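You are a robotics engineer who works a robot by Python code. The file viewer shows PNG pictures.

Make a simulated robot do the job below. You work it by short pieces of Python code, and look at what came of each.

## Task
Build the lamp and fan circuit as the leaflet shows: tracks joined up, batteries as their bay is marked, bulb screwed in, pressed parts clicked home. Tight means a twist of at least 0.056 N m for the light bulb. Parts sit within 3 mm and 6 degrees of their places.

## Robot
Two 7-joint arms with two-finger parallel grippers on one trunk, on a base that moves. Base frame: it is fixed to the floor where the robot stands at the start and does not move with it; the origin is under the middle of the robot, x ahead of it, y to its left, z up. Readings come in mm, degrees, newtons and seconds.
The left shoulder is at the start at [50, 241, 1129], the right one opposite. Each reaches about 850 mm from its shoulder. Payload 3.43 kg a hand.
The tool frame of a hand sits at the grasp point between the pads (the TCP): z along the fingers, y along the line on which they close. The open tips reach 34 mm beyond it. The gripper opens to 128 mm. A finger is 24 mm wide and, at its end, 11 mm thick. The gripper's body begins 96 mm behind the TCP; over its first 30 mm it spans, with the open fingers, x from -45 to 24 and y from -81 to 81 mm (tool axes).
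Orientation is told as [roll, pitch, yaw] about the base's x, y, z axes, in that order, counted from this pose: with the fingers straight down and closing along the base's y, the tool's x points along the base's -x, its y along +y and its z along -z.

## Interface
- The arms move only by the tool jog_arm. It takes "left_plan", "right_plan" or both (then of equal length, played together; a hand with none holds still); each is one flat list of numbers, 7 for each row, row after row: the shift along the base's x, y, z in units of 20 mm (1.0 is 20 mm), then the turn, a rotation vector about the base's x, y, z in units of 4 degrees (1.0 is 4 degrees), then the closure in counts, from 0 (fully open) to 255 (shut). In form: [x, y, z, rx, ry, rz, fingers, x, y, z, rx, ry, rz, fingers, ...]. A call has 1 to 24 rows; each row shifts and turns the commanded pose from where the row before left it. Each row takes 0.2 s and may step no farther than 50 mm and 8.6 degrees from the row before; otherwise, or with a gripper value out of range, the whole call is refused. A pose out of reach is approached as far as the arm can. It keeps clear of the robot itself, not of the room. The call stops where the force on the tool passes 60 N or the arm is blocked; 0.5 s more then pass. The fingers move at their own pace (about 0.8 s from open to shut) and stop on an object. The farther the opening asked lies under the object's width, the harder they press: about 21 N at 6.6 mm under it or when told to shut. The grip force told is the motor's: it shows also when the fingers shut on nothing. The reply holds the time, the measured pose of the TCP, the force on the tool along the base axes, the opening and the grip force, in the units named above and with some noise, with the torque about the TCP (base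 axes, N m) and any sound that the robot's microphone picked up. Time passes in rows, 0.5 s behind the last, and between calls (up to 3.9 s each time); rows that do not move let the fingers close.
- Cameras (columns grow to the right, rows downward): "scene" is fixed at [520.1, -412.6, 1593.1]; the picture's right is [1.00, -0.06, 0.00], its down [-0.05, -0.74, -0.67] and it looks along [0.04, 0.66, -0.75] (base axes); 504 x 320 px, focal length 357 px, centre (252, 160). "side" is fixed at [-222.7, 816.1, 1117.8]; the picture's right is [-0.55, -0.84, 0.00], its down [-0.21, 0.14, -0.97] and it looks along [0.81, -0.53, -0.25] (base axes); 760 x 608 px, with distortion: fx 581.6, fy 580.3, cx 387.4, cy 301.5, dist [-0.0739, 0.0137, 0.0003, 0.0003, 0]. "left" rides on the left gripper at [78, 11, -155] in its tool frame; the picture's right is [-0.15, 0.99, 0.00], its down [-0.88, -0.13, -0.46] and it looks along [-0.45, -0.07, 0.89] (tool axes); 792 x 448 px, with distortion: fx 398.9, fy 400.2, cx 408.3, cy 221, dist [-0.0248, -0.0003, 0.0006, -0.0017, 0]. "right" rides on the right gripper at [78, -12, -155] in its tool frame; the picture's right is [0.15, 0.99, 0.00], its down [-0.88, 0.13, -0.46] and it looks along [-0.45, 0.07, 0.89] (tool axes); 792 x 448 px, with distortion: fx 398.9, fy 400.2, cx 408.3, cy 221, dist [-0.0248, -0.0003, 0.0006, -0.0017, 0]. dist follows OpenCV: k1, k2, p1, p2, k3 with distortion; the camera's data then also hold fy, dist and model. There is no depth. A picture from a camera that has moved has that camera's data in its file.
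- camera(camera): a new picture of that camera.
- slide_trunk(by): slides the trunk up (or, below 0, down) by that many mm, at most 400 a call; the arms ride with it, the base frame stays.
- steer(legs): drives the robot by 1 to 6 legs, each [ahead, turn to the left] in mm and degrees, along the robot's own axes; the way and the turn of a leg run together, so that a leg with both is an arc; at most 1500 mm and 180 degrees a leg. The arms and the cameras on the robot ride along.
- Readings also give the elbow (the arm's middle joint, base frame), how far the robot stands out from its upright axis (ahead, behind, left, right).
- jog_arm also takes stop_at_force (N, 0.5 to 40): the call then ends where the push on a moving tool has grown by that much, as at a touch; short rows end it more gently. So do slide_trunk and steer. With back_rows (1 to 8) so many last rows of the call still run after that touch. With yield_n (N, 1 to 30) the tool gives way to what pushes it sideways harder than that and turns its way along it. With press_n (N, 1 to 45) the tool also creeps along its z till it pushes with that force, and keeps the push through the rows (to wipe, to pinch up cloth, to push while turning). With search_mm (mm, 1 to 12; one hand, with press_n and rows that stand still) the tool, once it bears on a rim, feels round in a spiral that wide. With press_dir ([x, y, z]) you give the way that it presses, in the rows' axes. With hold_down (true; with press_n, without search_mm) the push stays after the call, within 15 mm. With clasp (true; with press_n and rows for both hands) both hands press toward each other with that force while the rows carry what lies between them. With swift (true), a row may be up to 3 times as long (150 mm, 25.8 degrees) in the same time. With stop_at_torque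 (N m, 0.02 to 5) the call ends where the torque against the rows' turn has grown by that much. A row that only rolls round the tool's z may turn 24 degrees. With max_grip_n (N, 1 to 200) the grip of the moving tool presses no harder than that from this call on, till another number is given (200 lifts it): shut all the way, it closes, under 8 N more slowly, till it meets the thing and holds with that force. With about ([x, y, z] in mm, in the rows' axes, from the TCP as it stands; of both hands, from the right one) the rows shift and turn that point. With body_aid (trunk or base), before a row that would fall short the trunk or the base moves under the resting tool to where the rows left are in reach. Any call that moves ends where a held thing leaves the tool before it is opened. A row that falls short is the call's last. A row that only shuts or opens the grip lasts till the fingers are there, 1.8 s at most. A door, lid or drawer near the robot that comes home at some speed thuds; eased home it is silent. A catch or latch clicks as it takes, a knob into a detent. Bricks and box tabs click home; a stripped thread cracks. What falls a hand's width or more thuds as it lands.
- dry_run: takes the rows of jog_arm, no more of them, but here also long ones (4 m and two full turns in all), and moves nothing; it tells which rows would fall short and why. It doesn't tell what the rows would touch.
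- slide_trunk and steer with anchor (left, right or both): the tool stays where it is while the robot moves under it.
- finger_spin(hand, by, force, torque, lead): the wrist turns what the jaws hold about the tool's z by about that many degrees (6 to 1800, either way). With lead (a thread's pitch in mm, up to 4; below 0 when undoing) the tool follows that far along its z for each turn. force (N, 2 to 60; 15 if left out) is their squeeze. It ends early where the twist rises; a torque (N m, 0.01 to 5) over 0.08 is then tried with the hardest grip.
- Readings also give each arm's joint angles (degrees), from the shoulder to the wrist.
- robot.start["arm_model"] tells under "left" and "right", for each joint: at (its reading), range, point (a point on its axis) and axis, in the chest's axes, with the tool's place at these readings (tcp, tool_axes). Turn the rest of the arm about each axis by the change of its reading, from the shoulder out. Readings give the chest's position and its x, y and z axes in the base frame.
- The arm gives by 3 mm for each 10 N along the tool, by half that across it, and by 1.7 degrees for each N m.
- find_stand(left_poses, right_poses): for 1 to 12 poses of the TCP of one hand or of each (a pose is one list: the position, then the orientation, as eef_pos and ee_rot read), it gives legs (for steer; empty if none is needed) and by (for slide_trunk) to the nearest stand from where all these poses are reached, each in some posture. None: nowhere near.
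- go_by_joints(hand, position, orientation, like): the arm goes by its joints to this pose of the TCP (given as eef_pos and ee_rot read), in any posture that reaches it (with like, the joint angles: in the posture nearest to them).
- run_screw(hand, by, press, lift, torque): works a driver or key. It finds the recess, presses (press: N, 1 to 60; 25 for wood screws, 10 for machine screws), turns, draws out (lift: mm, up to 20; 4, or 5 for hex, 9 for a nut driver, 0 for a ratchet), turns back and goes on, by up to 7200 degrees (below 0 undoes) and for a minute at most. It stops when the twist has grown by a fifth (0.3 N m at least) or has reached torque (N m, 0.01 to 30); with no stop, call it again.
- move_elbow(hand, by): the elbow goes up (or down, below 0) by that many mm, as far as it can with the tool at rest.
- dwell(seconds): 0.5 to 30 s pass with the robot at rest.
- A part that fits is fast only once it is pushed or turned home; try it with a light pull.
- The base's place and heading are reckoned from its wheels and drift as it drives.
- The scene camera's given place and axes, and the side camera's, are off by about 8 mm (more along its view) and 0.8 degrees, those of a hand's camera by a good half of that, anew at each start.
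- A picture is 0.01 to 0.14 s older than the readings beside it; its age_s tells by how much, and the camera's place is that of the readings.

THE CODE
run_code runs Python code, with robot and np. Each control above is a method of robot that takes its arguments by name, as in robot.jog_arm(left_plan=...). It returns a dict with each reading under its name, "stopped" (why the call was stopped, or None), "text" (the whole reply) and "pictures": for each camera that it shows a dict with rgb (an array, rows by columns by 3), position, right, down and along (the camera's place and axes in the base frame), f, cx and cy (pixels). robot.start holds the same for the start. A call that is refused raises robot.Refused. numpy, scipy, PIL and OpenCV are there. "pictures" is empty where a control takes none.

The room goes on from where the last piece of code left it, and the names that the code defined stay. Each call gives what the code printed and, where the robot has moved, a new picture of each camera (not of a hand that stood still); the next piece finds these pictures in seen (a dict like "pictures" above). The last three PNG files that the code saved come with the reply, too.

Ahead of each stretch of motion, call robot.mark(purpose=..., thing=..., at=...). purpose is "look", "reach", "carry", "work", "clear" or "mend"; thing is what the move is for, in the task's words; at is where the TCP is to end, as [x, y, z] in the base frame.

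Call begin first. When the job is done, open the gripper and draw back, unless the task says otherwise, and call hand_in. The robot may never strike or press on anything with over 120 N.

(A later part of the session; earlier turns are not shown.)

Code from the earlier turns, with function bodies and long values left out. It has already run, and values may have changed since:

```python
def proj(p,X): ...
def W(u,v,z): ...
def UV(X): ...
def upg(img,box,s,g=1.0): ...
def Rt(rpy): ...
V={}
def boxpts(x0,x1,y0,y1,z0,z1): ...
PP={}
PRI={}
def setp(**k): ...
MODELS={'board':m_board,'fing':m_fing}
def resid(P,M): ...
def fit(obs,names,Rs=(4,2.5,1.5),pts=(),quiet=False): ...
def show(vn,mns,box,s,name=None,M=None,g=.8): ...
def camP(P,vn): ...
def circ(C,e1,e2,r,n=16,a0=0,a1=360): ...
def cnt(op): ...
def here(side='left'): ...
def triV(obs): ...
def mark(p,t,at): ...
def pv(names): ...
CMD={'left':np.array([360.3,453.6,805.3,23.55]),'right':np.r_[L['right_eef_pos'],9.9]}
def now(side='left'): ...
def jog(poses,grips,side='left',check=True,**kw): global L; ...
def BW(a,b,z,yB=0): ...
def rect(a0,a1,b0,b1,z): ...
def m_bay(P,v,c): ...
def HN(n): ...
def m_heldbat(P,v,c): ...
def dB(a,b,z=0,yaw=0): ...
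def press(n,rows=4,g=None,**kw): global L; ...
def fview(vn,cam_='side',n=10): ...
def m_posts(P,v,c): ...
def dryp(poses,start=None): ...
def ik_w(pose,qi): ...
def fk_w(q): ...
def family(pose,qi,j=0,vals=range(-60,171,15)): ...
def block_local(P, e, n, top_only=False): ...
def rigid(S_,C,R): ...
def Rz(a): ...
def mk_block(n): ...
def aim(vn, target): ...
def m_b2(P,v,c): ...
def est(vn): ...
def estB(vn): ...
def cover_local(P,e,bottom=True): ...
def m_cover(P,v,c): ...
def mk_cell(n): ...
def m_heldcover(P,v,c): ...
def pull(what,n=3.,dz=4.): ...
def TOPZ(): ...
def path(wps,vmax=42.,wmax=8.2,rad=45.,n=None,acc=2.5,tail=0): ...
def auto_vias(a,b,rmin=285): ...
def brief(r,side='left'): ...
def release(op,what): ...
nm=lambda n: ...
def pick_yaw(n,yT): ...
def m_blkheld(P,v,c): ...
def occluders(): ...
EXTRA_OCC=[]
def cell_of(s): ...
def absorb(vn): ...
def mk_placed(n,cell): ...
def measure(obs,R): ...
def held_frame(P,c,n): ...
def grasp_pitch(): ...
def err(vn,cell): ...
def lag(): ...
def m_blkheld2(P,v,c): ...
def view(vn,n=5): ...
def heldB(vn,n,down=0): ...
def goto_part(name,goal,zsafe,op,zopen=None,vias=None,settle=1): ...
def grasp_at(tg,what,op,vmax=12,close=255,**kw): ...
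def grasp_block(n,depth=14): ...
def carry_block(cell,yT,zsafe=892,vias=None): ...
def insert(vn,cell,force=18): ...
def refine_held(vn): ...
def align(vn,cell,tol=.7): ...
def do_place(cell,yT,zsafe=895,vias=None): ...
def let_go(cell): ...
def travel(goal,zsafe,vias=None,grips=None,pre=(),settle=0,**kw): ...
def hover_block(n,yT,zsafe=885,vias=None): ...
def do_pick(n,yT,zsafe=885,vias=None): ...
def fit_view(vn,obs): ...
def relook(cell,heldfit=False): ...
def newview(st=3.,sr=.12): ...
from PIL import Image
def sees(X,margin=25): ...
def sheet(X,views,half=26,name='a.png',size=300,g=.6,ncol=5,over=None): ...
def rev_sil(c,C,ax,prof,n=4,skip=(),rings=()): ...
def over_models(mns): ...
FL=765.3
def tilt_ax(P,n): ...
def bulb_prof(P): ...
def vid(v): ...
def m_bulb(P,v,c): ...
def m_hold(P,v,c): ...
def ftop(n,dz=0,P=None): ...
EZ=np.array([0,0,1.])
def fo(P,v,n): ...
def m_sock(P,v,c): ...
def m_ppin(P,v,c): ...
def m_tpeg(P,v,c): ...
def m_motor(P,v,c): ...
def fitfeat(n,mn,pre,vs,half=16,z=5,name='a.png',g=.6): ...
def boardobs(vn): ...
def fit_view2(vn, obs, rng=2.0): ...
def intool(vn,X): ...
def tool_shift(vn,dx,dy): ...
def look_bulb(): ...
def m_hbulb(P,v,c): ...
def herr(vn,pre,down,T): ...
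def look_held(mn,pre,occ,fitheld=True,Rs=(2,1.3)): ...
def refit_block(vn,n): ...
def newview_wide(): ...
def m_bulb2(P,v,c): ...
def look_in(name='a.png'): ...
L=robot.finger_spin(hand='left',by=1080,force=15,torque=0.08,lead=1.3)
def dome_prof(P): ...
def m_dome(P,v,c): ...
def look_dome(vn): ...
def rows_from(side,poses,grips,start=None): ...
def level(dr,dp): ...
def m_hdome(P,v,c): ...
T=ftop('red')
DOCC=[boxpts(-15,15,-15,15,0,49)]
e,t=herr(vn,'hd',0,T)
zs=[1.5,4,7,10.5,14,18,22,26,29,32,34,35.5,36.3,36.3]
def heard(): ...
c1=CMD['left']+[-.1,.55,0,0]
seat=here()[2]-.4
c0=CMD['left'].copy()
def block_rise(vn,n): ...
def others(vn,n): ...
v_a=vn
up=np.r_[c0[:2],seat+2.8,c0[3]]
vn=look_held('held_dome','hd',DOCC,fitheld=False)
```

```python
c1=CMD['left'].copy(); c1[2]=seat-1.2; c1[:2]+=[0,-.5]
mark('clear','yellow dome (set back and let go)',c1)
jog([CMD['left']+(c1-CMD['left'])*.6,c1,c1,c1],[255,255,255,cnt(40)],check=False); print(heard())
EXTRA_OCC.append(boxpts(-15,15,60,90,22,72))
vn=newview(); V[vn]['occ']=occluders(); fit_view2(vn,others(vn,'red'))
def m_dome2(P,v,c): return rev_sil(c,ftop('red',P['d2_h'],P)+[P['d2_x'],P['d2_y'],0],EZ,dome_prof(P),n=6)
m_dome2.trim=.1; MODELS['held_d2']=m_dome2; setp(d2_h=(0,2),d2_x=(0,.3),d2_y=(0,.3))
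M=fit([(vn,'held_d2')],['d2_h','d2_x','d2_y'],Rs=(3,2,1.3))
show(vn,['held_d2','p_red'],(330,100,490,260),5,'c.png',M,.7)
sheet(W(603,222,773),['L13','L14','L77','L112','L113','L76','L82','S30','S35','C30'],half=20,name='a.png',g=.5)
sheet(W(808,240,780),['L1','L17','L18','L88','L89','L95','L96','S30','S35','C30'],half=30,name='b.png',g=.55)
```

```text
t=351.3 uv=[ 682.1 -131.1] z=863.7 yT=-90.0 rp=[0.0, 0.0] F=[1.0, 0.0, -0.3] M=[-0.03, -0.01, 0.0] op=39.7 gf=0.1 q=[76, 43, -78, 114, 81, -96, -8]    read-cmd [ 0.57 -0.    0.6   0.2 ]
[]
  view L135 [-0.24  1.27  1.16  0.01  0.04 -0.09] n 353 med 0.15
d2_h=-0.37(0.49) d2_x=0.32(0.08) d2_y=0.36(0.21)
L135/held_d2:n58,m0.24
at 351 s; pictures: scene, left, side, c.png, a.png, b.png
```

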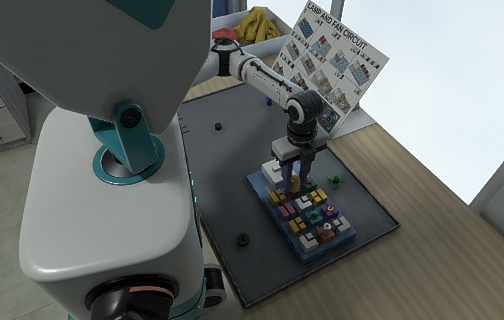

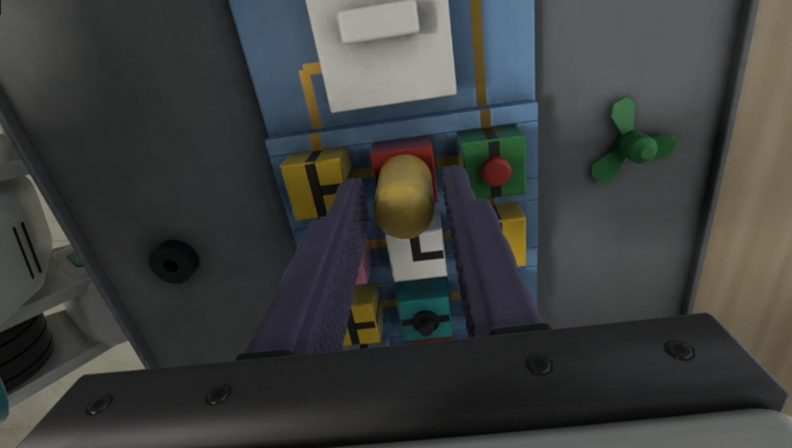

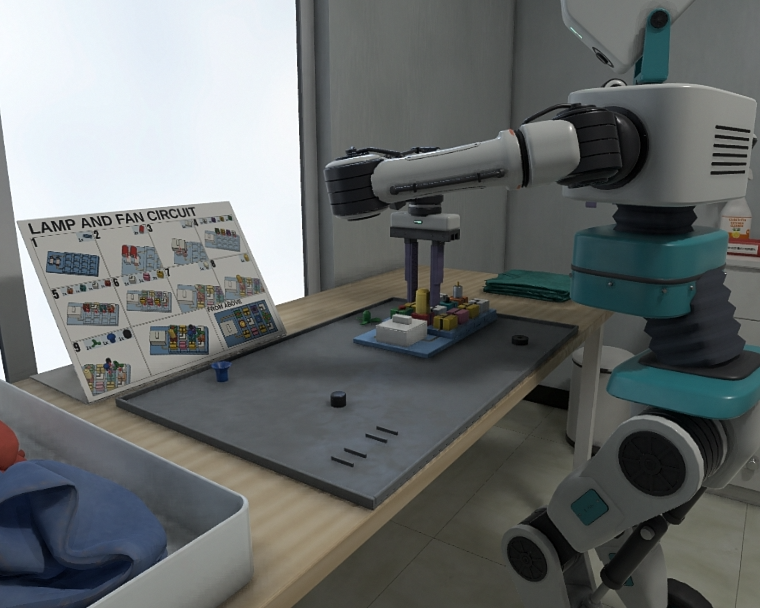

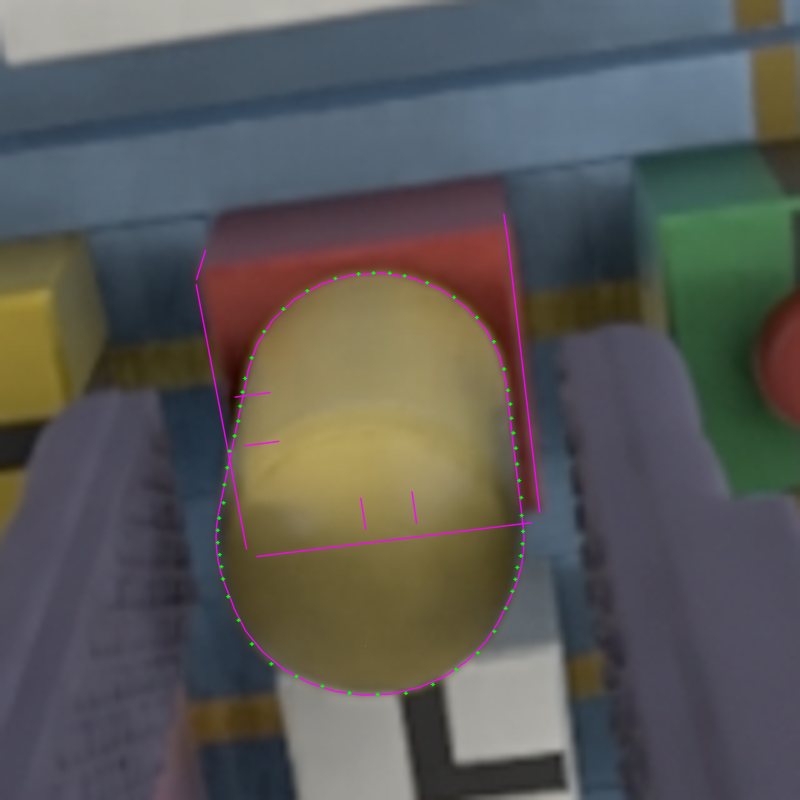

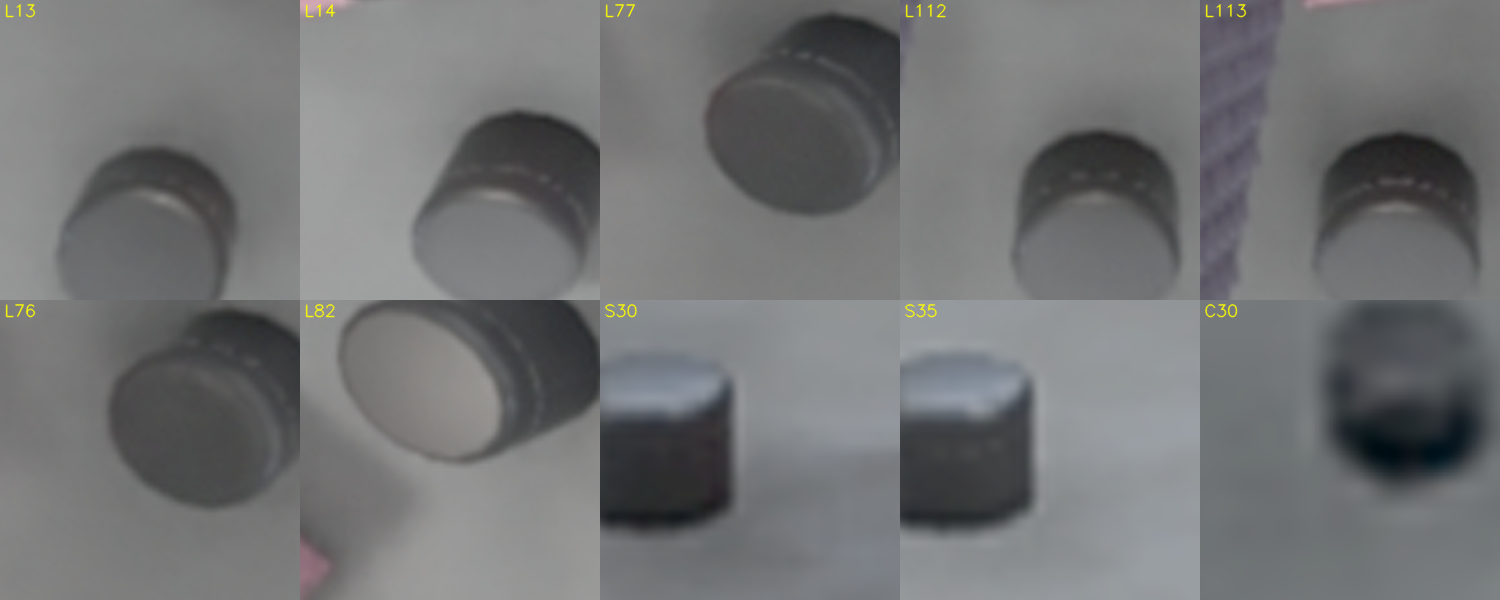

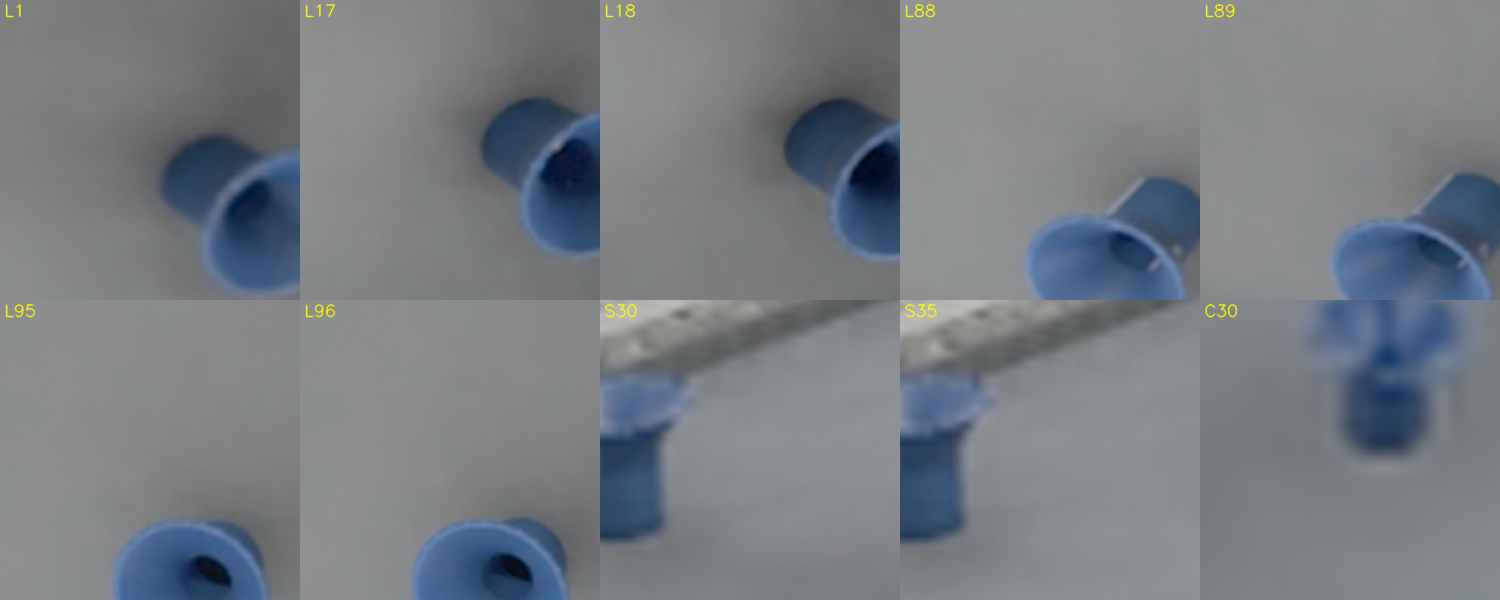

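```python
def knob_prof(P): return [(P['kn_R'],0),(P['kn_R'],P['kn_h']-1.2),(P['kn_R']-1.2,P['kn_h'])]
def m_knob(P,v,c):
    k=vid(v); return rev_sil(c,[P['kn_x']+P.get('k'+k+'x',0),P['kn_y']+P.get('k'+k+'y',0),P['kn_z']],EZ,knob_prof(P),n=8)
m_knob.trim=.1; MODELS['knob']=m_knob
def tile2uv(k,X,half,px,size=300):
    c=camP(PP,k); u0=proj(c,np.array([X]))[0]; d=(np.array(X)-c['position'])@c['along']; s=size/(2*half*c['f']/d)
    return u0+(np.array(px)%size-(size/2-.5))/s
K0=W(603,222,773); Xk=triV([('L13',tile2uv('L13',K0,20,(140,255))),('L77',tile2uv('L77',K0,20,(790,143))),('L82',tile2uv('L82',K0,20,(422,385)))]); print(Xk)
Xk=np.ravel(Xk[0] if isinstance(Xk,tuple) else Xk)
setp(kn_x=(Xk[0],3),kn_y=(Xk[1],3),kn_z=(FL,.4),kn_R=(11,1.5),kn_h=(Xk[2]-FL,3))
vs=['L13','L14','L77','L76','L82','L112','L113','S30']
for k in vs:
    sg=1.2 if k[0]=='L' else 2.5; setp(**{'k'+k+'x':(0,sg),'k'+k+'y':(0,sg)})
offs=['k'+k+s for k in vs for s in 'xy']; obs=[(k,'knob') for k in vs]
M=fit(obs,['kn_x','kn_y']+offs,Rs=(6,4),quiet=True)
M=fit(obs,[k for k in PP if k.startswith('kn_')]+offs,Rs=(3,2,1.5))
K=np.array([PP['kn_x'],PP['kn_y'],774]); print(UV(K)); sheet(K,vs,half=20,name='a.png',g=.5,over=over_models(['knob']),ncol=4)
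H0=W(808,240,780)
def horn_segs(P,c,C,ax):
    e1=np.cross(ax,[0,1.,0]); e1/=np.linalg.norm(e1); e2=np.cross(ax,e1)
    S1=rev_sil(c,C,ax,[(P['hn_r'],0),(P['hn_r'],P['hn_h1'])],n=8,skip=[('v',1)])
    S1=np.vstack([np.stack([a+(b-a)*t,a+(b-a)*(t+.25)]) [None] for a,b in S1[:2] for t in(0,.25,.5,.75)]+[S1[2:]])
    # hide what the bell covers
    top=C+ax*P['hn_h']; m=S1.mean(1); d=m-c['position']; t=((top-c['position'])@ax)/(d@ax); hid=np.linalg.norm(c['position']+d*t[:,None]-top,axis=1)<P['hn_R']+1
    S1[hid,1]=S1[hid,0]+1e-4
    return np.vstack([S1,circ(top,e1,e2,P['hn_R'],32)])
def m_horn(P,v,c):
    k=vid(v); return horn_segs(P,c,np.array([P['hn_x']+P.get('h'+k+'x',0),P['hn_y']+P.get('h'+k+'y',0),P['hn_z']]),EZ)
m_horn.trim=.1; MODELS['horn']=m_horn
Xh=triV([('L1',tile2uv('L1',H0,30,(272,222))),('L88',tile2uv('L88',H0,30,(1106,275))),('L96',tile2uv('L96',H0,30,(490,585)))]); print(Xh)
Xh=np.ravel(Xh[0] if isinstance(Xh,tuple) else Xh)
setp(hn_x=(Xh[0],3),hn_y=(Xh[1],3),hn_z=(FL,.4),hn_r=(9,1.5),hn_h1=(18,1),hn_R=(15.5,1.5),hn_h=(Xh[2]-FL,3))
vs=['L1','L17','L18','L88','L89','L95','L96','S30']
for k in vs:
    sg=1.2 if k[0]=='L' else 2.5; setp(**{'h'+k+'x':(0,sg),'h'+k+'y':(0,sg)})
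offs=['h'+k+s for k in vs for s in 'xy']; obs=[(k,'horn') for k in vs]
M=fit(obs,['hn_x','hn_y']+offs,Rs=(6,4),quiet=True)
M=fit(obs,[k for k in PP if k.startswith('hn_') and k!='hn_h1']+offs,Rs=(3,2,1.5))
H=np.array([PP['hn_x'],PP['hn_y'],783]); print(UV(H)); sheet(H,vs,half=26,name='b.png',g=.55,over=over_models(['horn']),ncol=4,size=360)
```

```text
(array([473.09, 453.09, 780.5 ]), [np.float64(1.5), np.float64(0.6), np.float64(2.5)])
kn_x=473.35(0.45) kn_y=453.69(0.45) kn_z=765.33(0.33) kn_R=11.10(0.06) kn_h=16.77(0.20) kL13x=0.40(0.47) kL13y=-0.59(0.48) kL14x=-1.14(0.53) kL14y=-0.29(0.46) kL77x=0.15(0.48) kL77y=-0.68(0.50) kL76x=-0.59(0.48) kL76y=-0.35(0.49) kL82x=0.40(0.58) kL82y=1.03(0.46) kL112x=-0.07(0.48) kL112y=0.38(0.49) kL113x=0.55(0.50) kL113y=0.84(0.49) kS30x=1.40(0.89) kS30y=-1.04(0.67)
L13/knob:n36,m0.17 L14/knob:n41,m0.07 L77/knob:n44,m0.13 L76/knob:n40,m0.08 L82/knob:n63,m0.15 L112/knob:n40,m0.19 L113/knob:n40,m0.37 S30/knob:n34,m0.15
[614.2  229.45 774.  ]
(array([657.91, 563.75, 789.51]), [np.float64(0.1), np.float64(0.5), np.float64(0.8)])
hn_x=657.96(0.51) hn_y=564.75(0.45) hn_z=765.24(0.36) hn_r=9.30(0.09) hn_R=15.54(0.05) hn_h=25.54(0.18) hL1x=-0.64(0.49) hL1y=-0.37(0.52) hL17x=-0.80(0.46) hL17y=-1.51(0.47) hL18x=0.31(0.46) hL18y=0.15(0.48) hL88x=-0.08(0.47) hL88y=-0.53(0.47) hL89x=-0.23(0.48) hL89y=0.43(0.47) hL95x=0.71(0.47) hL95y=1.06(0.47) hL96x=0.67(0.46) hL96y=1.06(0.46) hS30x=0.29(1.00) hS30y=-0.54(0.68)
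L1/horn:n52,m0.26 L17/horn:n52,m0.16 L18/horn:n55,m0.20 L88/horn:n52,m0.18 L89/horn:n54,m0.17 L95/horn:n42,m0.24 L96/horn:n60,m0.26 S30/horn:n48,m0.19
[827.68 258.44 783.  ]
at 351 s; pictures: a.png, b.png
```

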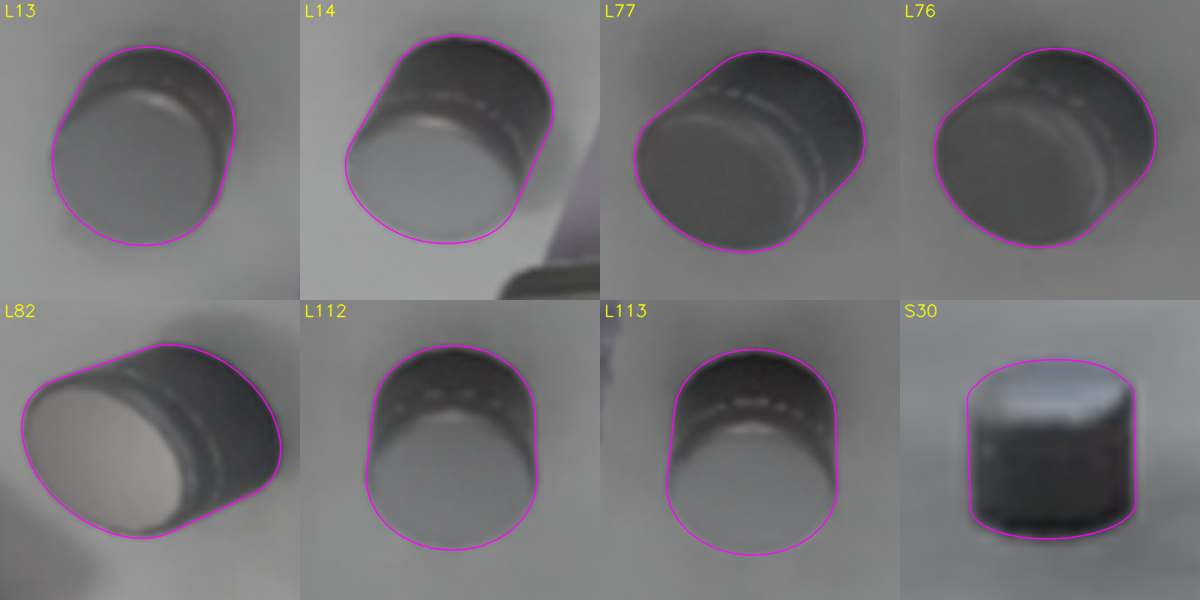

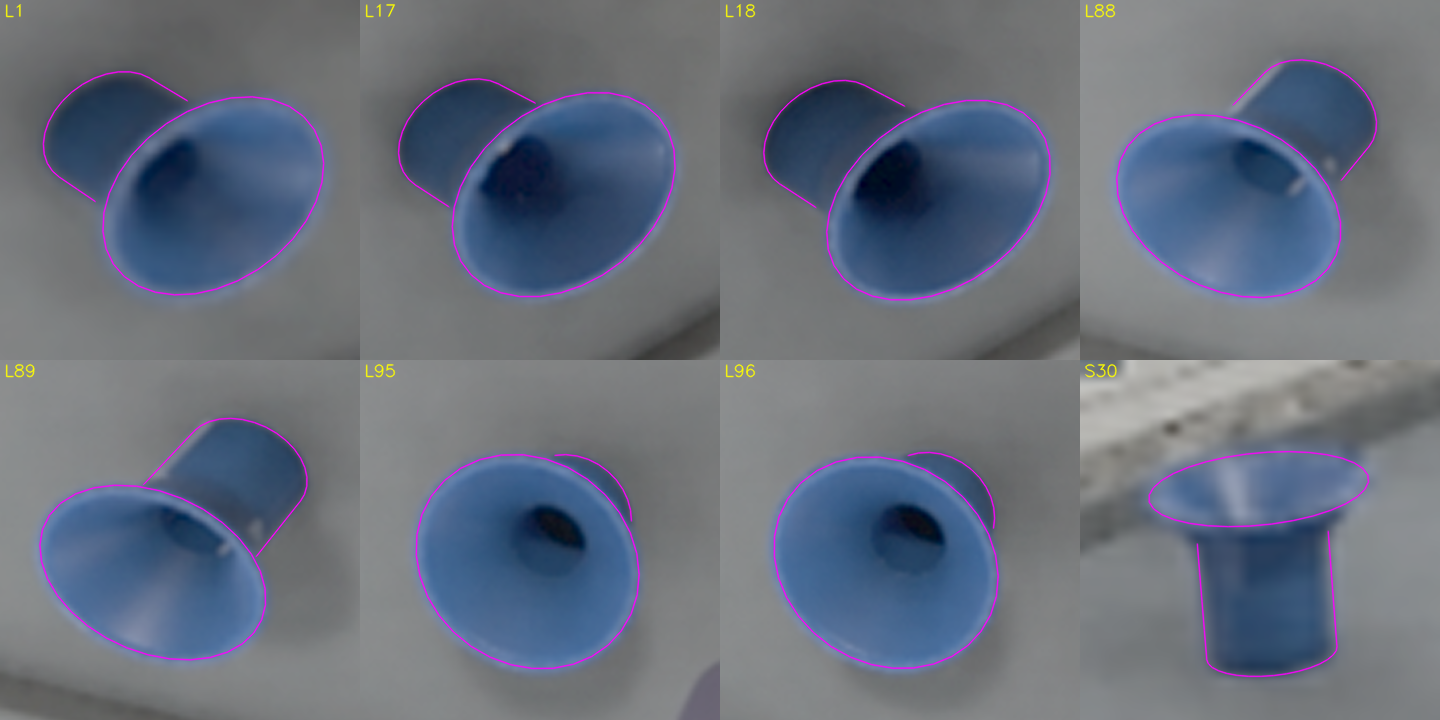

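```python
goal=np.array([PP['kn_x'],PP['kn_y'],825,23.3-75])
goto_part('black knob',goal,(908,880),38,zopen=897,settle=3)
vn=newview(1.,.1); PP[vn+'tz']=.6*(here()-CMD['left'])[2]; V[vn]['occ']=[]
def look_part(vn,mn,pre,o,box=(340,110,470,240),g=.55):
    setp(**{o+vn+'x':(0,3),o+vn+'y':(0,3)})
    M=fit([(vn,mn)],[o+vn+'x',o+vn+'y'],Rs=(6,3,1.5))
    X=np.array([PP[pre+'_x']+PP[o+vn+'x'],PP[pre+'_y']+PP[o+vn+'y'],PP[pre+'_z']]); print(vn,'in tool',intool(vn,X))
    show(vn,[mn,'fing'],box,7,'a.png',M,g); return X
X=look_part(vn,'knob','kn','k')
```

```text
t=354.8 uv=[616.  229.7] z=827.7 yT=-74.7 rp=[-0.1, -0.1] F=[-0.4, 1.2, 0.8] M=[0.01, -0.03, -0.01] op=37.8 gf=0.0 q=[68, 108, -85, 120, 88, -72, -50]    read-cmd [1.55 0.91 2.7  0.3 ]
kL136x=-1.20(0.12) kL136y=-2.10(0.12)
L136/knob:n38,m0.11
L136 in tool [-0.78 -2.15 61.29]
at 355 s; pictures: scene, left, side, a.png
```

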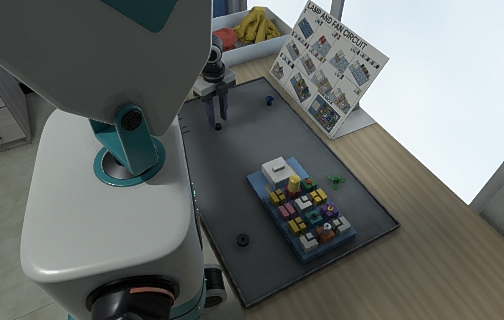

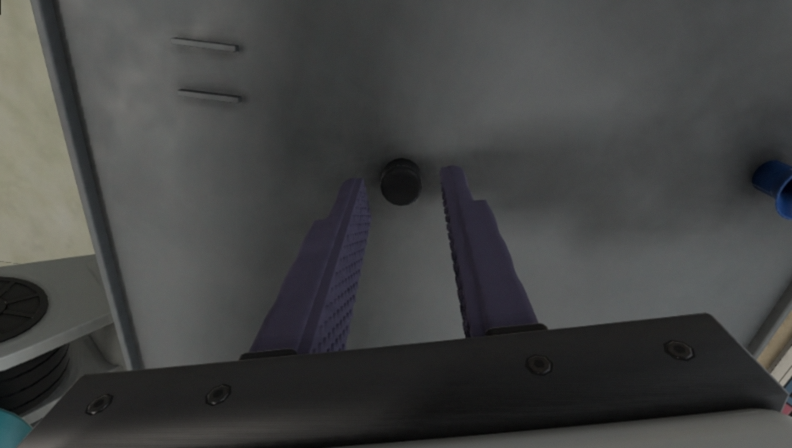

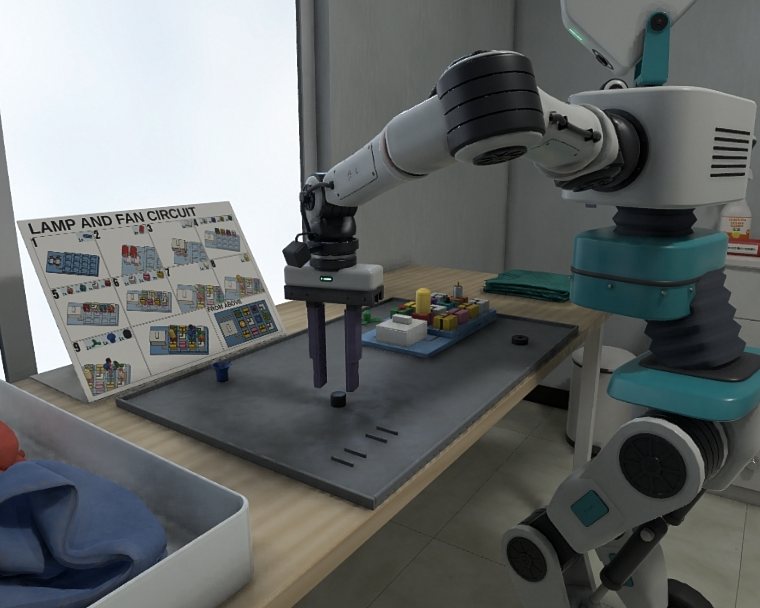

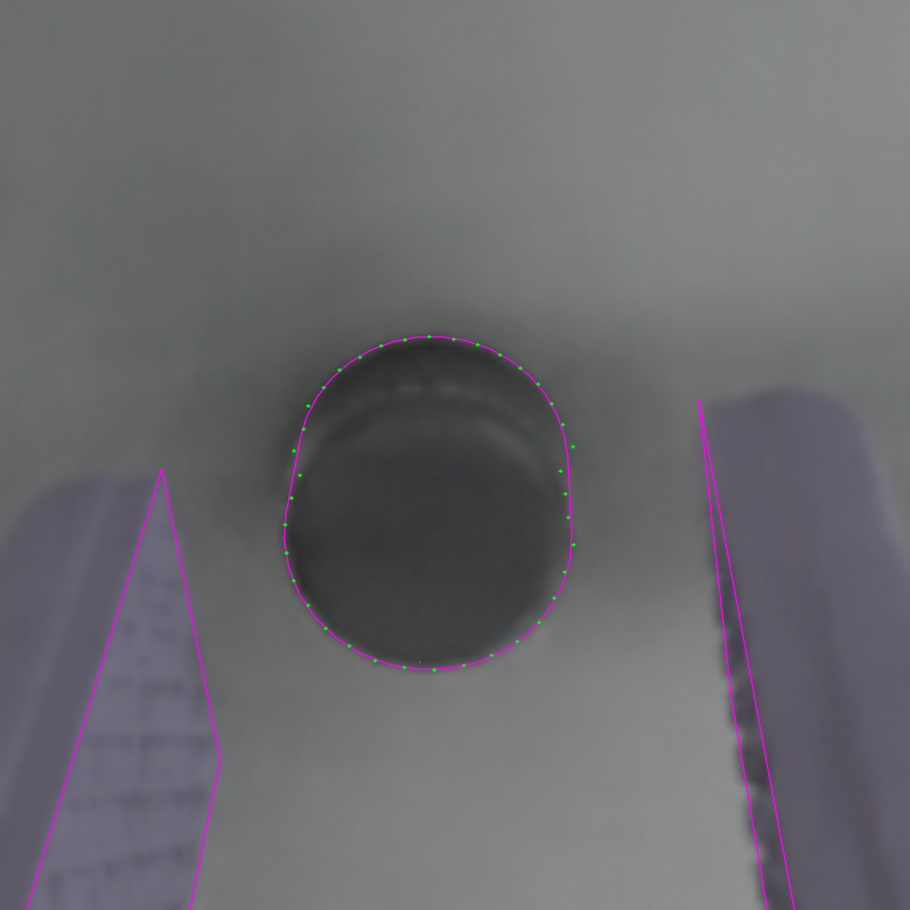

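```python
g=CMD['left']+tool_shift(vn,-.7,-1.8); g[2]=801.6
mark('reach','black knob',g)
pl=path([CMD['left'],g],vmax=10,acc=2,tail=1); jog(np.vstack([pl,g]),[cnt(38)]*len(pl)+[255])
vn=newview(1.,.1); V[vn]['occ']=[]; vk=vn
def m_hknob(P,v,c):
    C,R=held_frame(P,c,'hq'); S_=rev_sil(c,C,R[:,2],knob_prof(P),n=10,skip=[('e',0)])
    p,Rt_=c['tool']; y=((S_.mean(1)-C)@Rt_)[:,1]; bad=abs(y)>8.5; S_[bad,1]=S_[bad,0]+1e-4
    return S_
m_hknob.trim=.1; MODELS['held_knob']=m_hknob
zz=[here()[2]-FL,CMD['left'][2]+1-FL]; print(zz)
setp(hqx=(0,1.5),hqy=(0,.2),hqz=(np.mean(zz),.8),hqrx=(0,.2),hqry=(0,.6),hqrz=(0,.01))
M=fit([(vn,'held_knob')],HN('hq'),Rs=(4,2,1.3))
show(vn,['held_knob','fing'],(340,130,470,260),7,'a.png',M,.5);
fview('S36','side'); upg(V['S36']['rgb'],(300,360,380,420),12,.6).save('b.png')
```

```text
t=357.0 uv=[612.1 227.2] z=802.3 yT=-74.7 rp=[-0.1, -0.1] F=[-0.2, -0.6, 0.9] M=[0.01, -0.01, 0.02] op=22.3 gf=21.5 q=[65, 107, -88, 119, 86, -68, -48]    read-cmd [-0.08 -1.22  0.7   0.3 ]
[np.float64(37.0), np.float64(37.30000000000007)]
hqx=-0.42(0.30) hqy=-0.03(0.15) hqz=37.01(0.66) hqrx=-0.00(0.20) hqry=0.04(0.58) hqrz=0.00(0.01)
L137/held_knob:n22,m0.09
at 357 s; pictures: scene, left, side, a.png, b.png
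```

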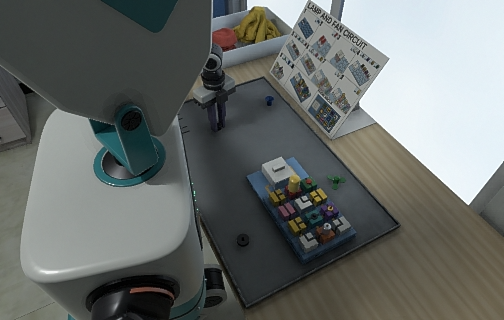

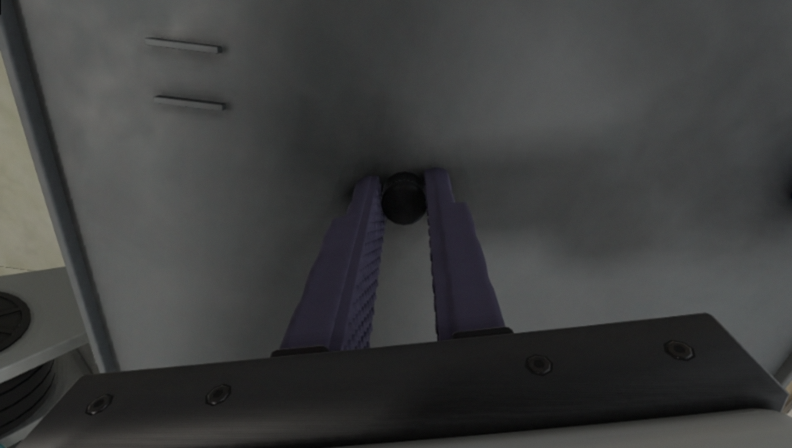

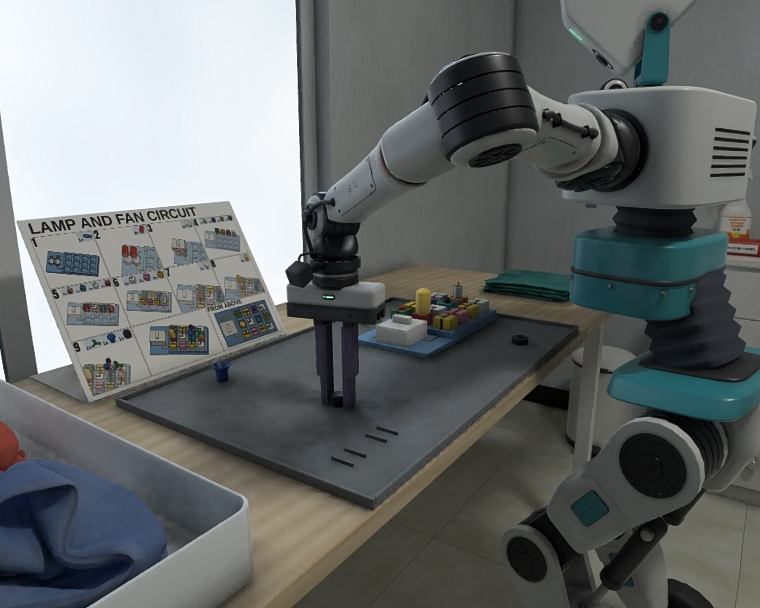

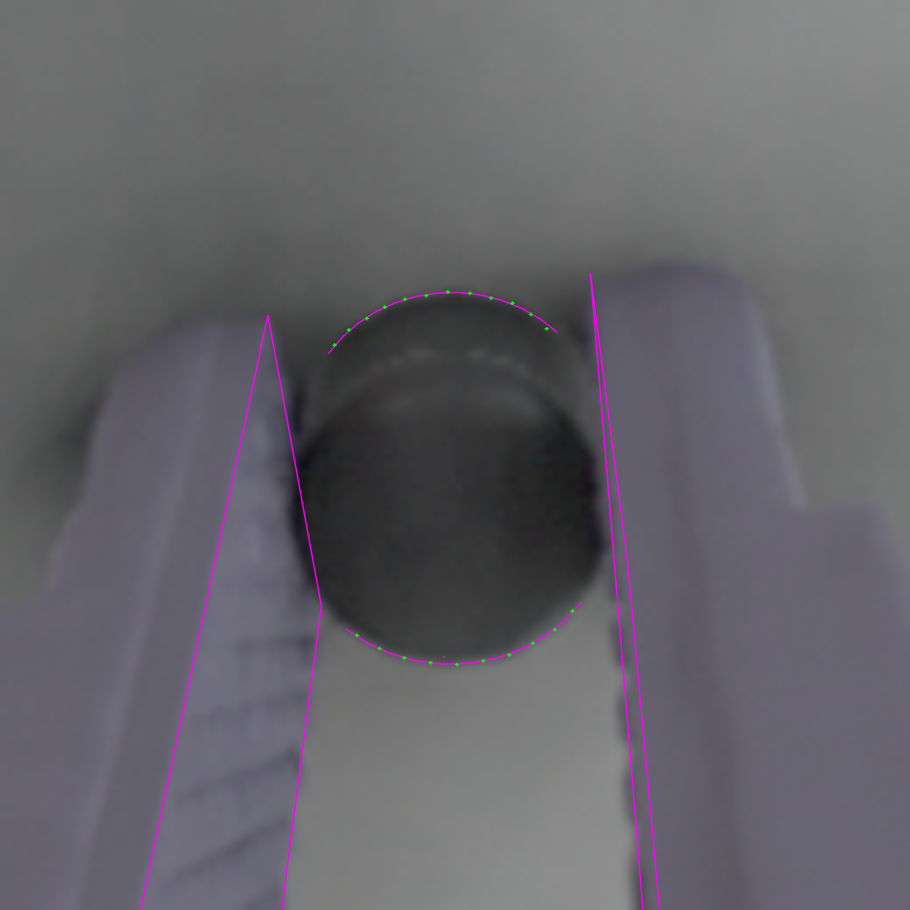

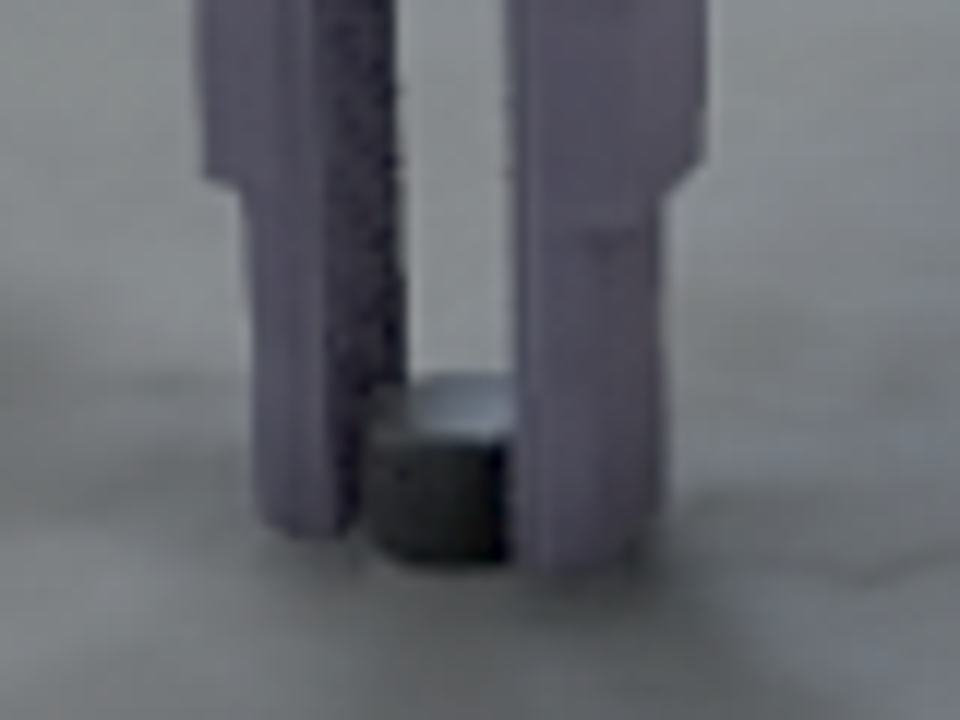

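```python
HP='hq'; T=ftop('purple'); yaw=23.3-90-.2
goal=np.r_[T[:2],T[2]+PP['pp_h']+5+PP['hqz'],yaw]; goal[:2]-=(Rt([0,0,yaw])@[PP['hqx'],PP['hqy'],0])[:2]; goal[:2]+=[.3,-.7]; goal[2]-=.7
mark('carry','black knob',goal); travel(goal,(880,903),vias=[W(730,-80,912)],settle=5)
KOCC=[boxpts(-12,12,-12,12,0,17)]
vn=look_held('held_knob','hq',KOCC); print(herr(vn,'hq',0,T))
M=refit_block(vn,'purple'); T2=ftop('purple'); print(T2-T)
show(vn,['held_knob','p_purple','ppin'],(340,110,470,240),7,'b.png',M,.6);
```

```text
t=361.5 uv=[ 732.4 -230.4] z=866.5 yT=-90.1 rp=[0.2, -0.2] F=[0.4, 0.7, -0.3] M=[0.03, 0.01, 0.0] op=22.3 gf=21.2 q=[79, 23, -80, 90, 80, -96, -11]    read-cmd [0.63 0.42 0.13 0.1 ]
  held [-0.56 -0.05 37.22  0.   -0.06  0.  ]
  view L138 [-0.14  1.33  1.12  0.06  0.04  0.11] n 595 med 0.34
(array([ 0.34,  0.46, 19.08]), array([-0.25,  0.1 ]))
  block purple [ 50.49 -24.88 179.85]
[0.01 0.58 0.  ]
at 362 s; pictures: scene, left, side, b.png
```

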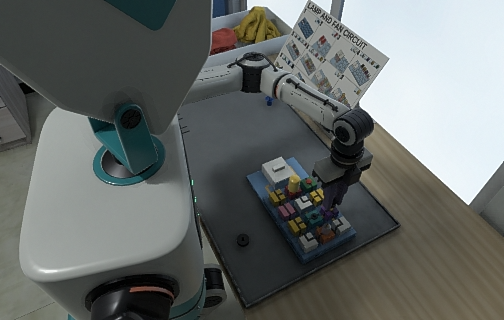

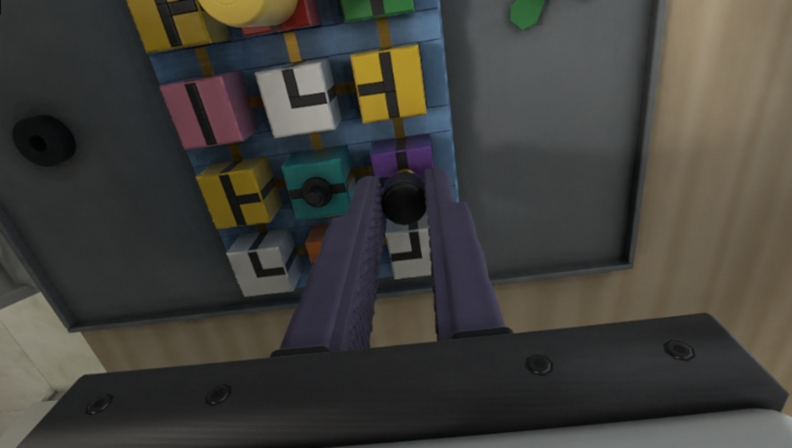

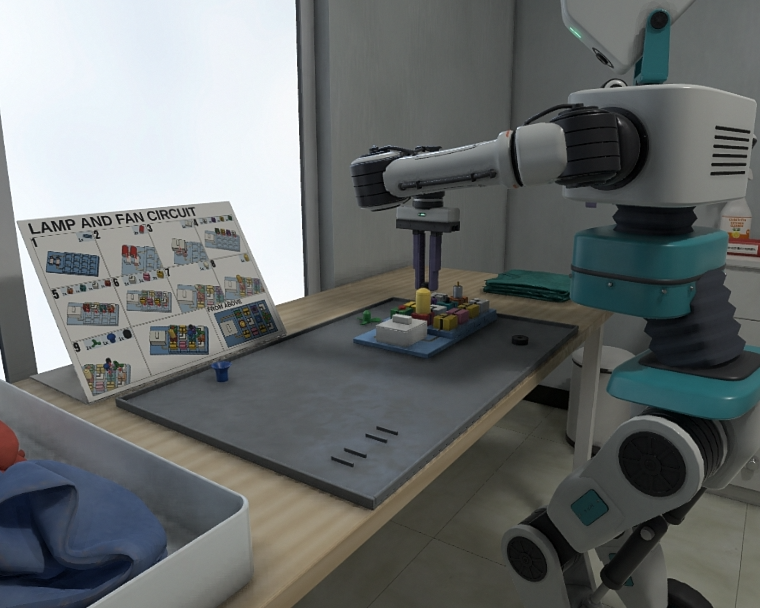

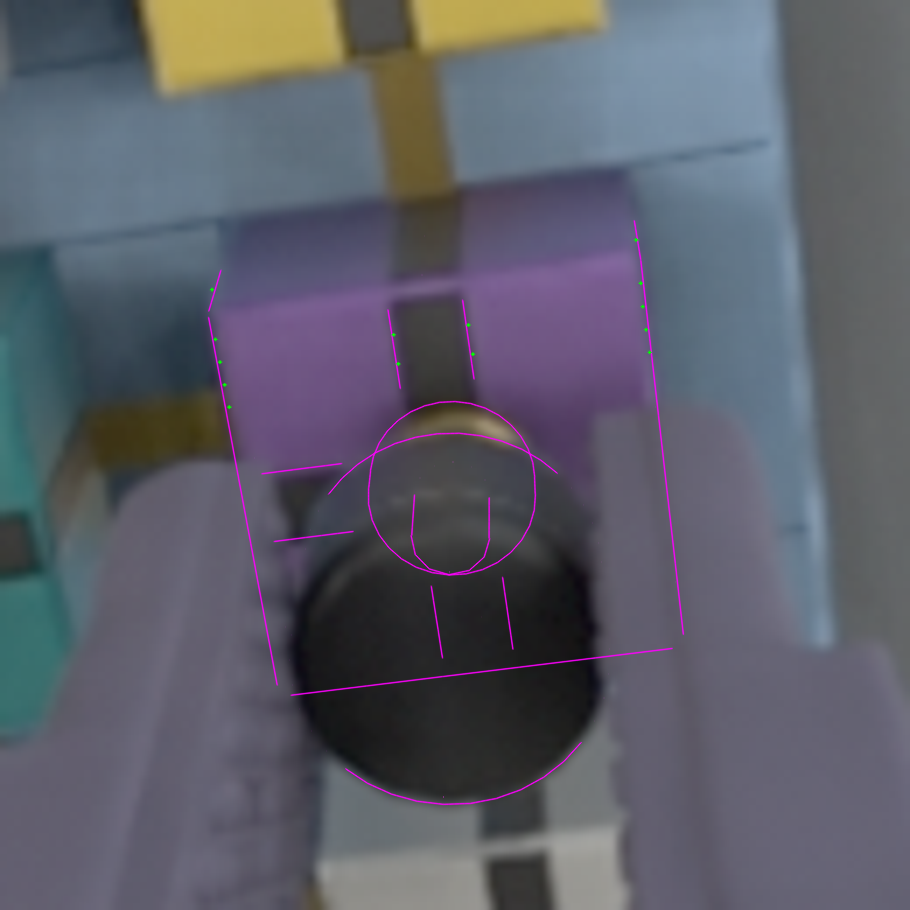

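```python
PP['p_purple_y']=-25.25; T=ftop('purple'); PP.update(hqx=-.47,hqz=37.1,hqy=0.,hqry=0.)
e,t=herr(vn,'hq',0,T); print(e)
c1=CMD['left']+np.r_[-e[:2]*.7,0,0]
mark('carry','black knob (onto its pin)',c1-[0,0,15,0])
jog([c1-[0,0,z,0] for z in np.arange(1.2,21,1.2)],255,stop_at_force=3,check=False); print(heard())
if L['stopped']: CMD['left'][2]=here()[2]-.3
vn=look_held('held_knob','hq',KOCC); print(herr(vn,'hq',0,T))
show(vn,['held_knob','p_purple'],(340,110,470,240),7,'b.png',None,.6);
```

```text
[ 0.2   0.33 19.2 ]
t=365.2 uv=[ 732.6 -230.9] z=851.1 yT=-90.1 rp=[0.2, -0.1] F=[0.6, 1.1, 0.6] M=[-0.04, 0.01, -0.03] op=22.3 gf=21.2 q=[78, 23, -81, 90, 79, -94, -11] stopped in row 16 (left hand): the force on the tool changed by as much as  ['heard: snap']  read-cmd [1.17 0.25 5.13 0.1 ]
['heard: snap', "stopped in row 16 (left hand): the force on the tool changed by as much as was asked; the commanded pose now lies on the row's line, as far along as the tool got"]
  held [-0.55 -0.05 37.15  0.01 -0.04  0.  ]
  view L139 [-0.33  0.46  0.01  0.1   0.28 -0.14] n 636 med 0.36
(array([-0.32, -0.78,  2.46]), array([ 0.03, -0.05]))
at 365 s; pictures: scene, left, side, b.png
```

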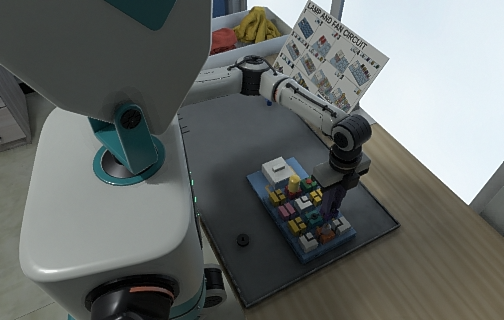

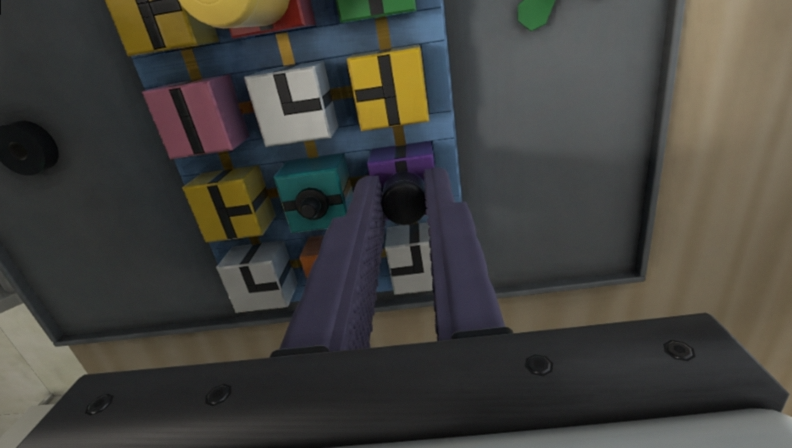

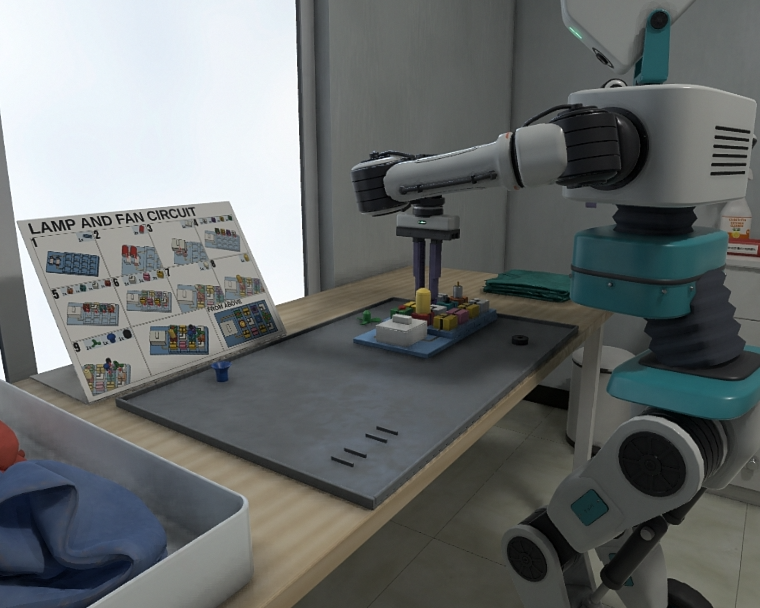

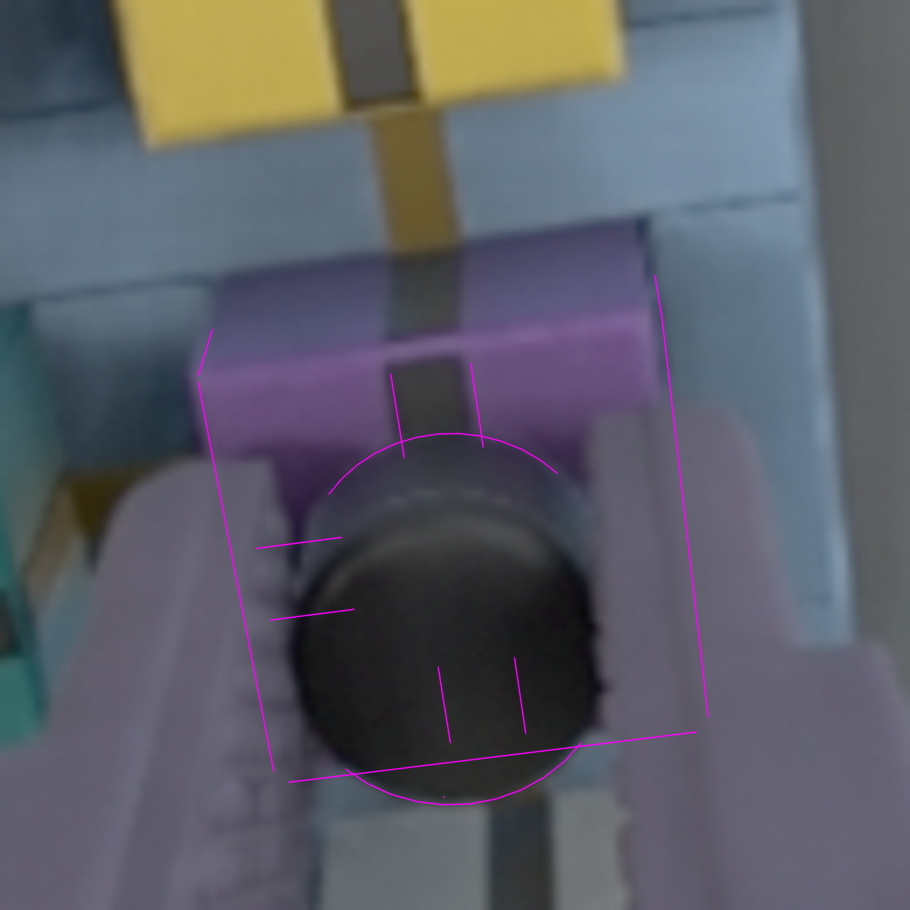

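```python
def pullcheck(what,vn0,box=(340,110,470,240),dz=3.2,g=.6):
    c0=CMD['left'].copy(); up=c0+[0,0,dz,0]; z0=here()[2]
    mark('work',what+' (light pull to check)',up)
    jog([c0+(up-c0)*t for t in(.4,.75,1,1)],255,check=False); print(heard(),'rose',here()[2]-z0)
    vn=newview(); a,b=[np.array(upg(V[k]['rgb'],box,6,g)) for k in(vn0,vn)]
    w=a.shape[1]; mix=a.copy()
    for x in range(0,w,120): mix[:,x:x+60]=b[:,x:x+60]
    Image.fromarray(np.hstack([a,mix])).save('a.png'); return c0,vn
c_seat,vp=pullcheck('black knob',vn)
```

```text
t=366.2 uv=[ 732.6 -230.2] z=856.0 yT=-90.1 rp=[0.2, -0.2] F=[-0.1, 0.4, -0.6] M=[-0.04, 0.03, -0.02] op=22.3 gf=21.8 q=[78, 23, -80, 90, 79, -95, -11]    read-cmd [0.87 0.95 2.   0.1 ]
[] rose 4.899999999999977
at 366 s; pictures: scene, left, side, a.png
```

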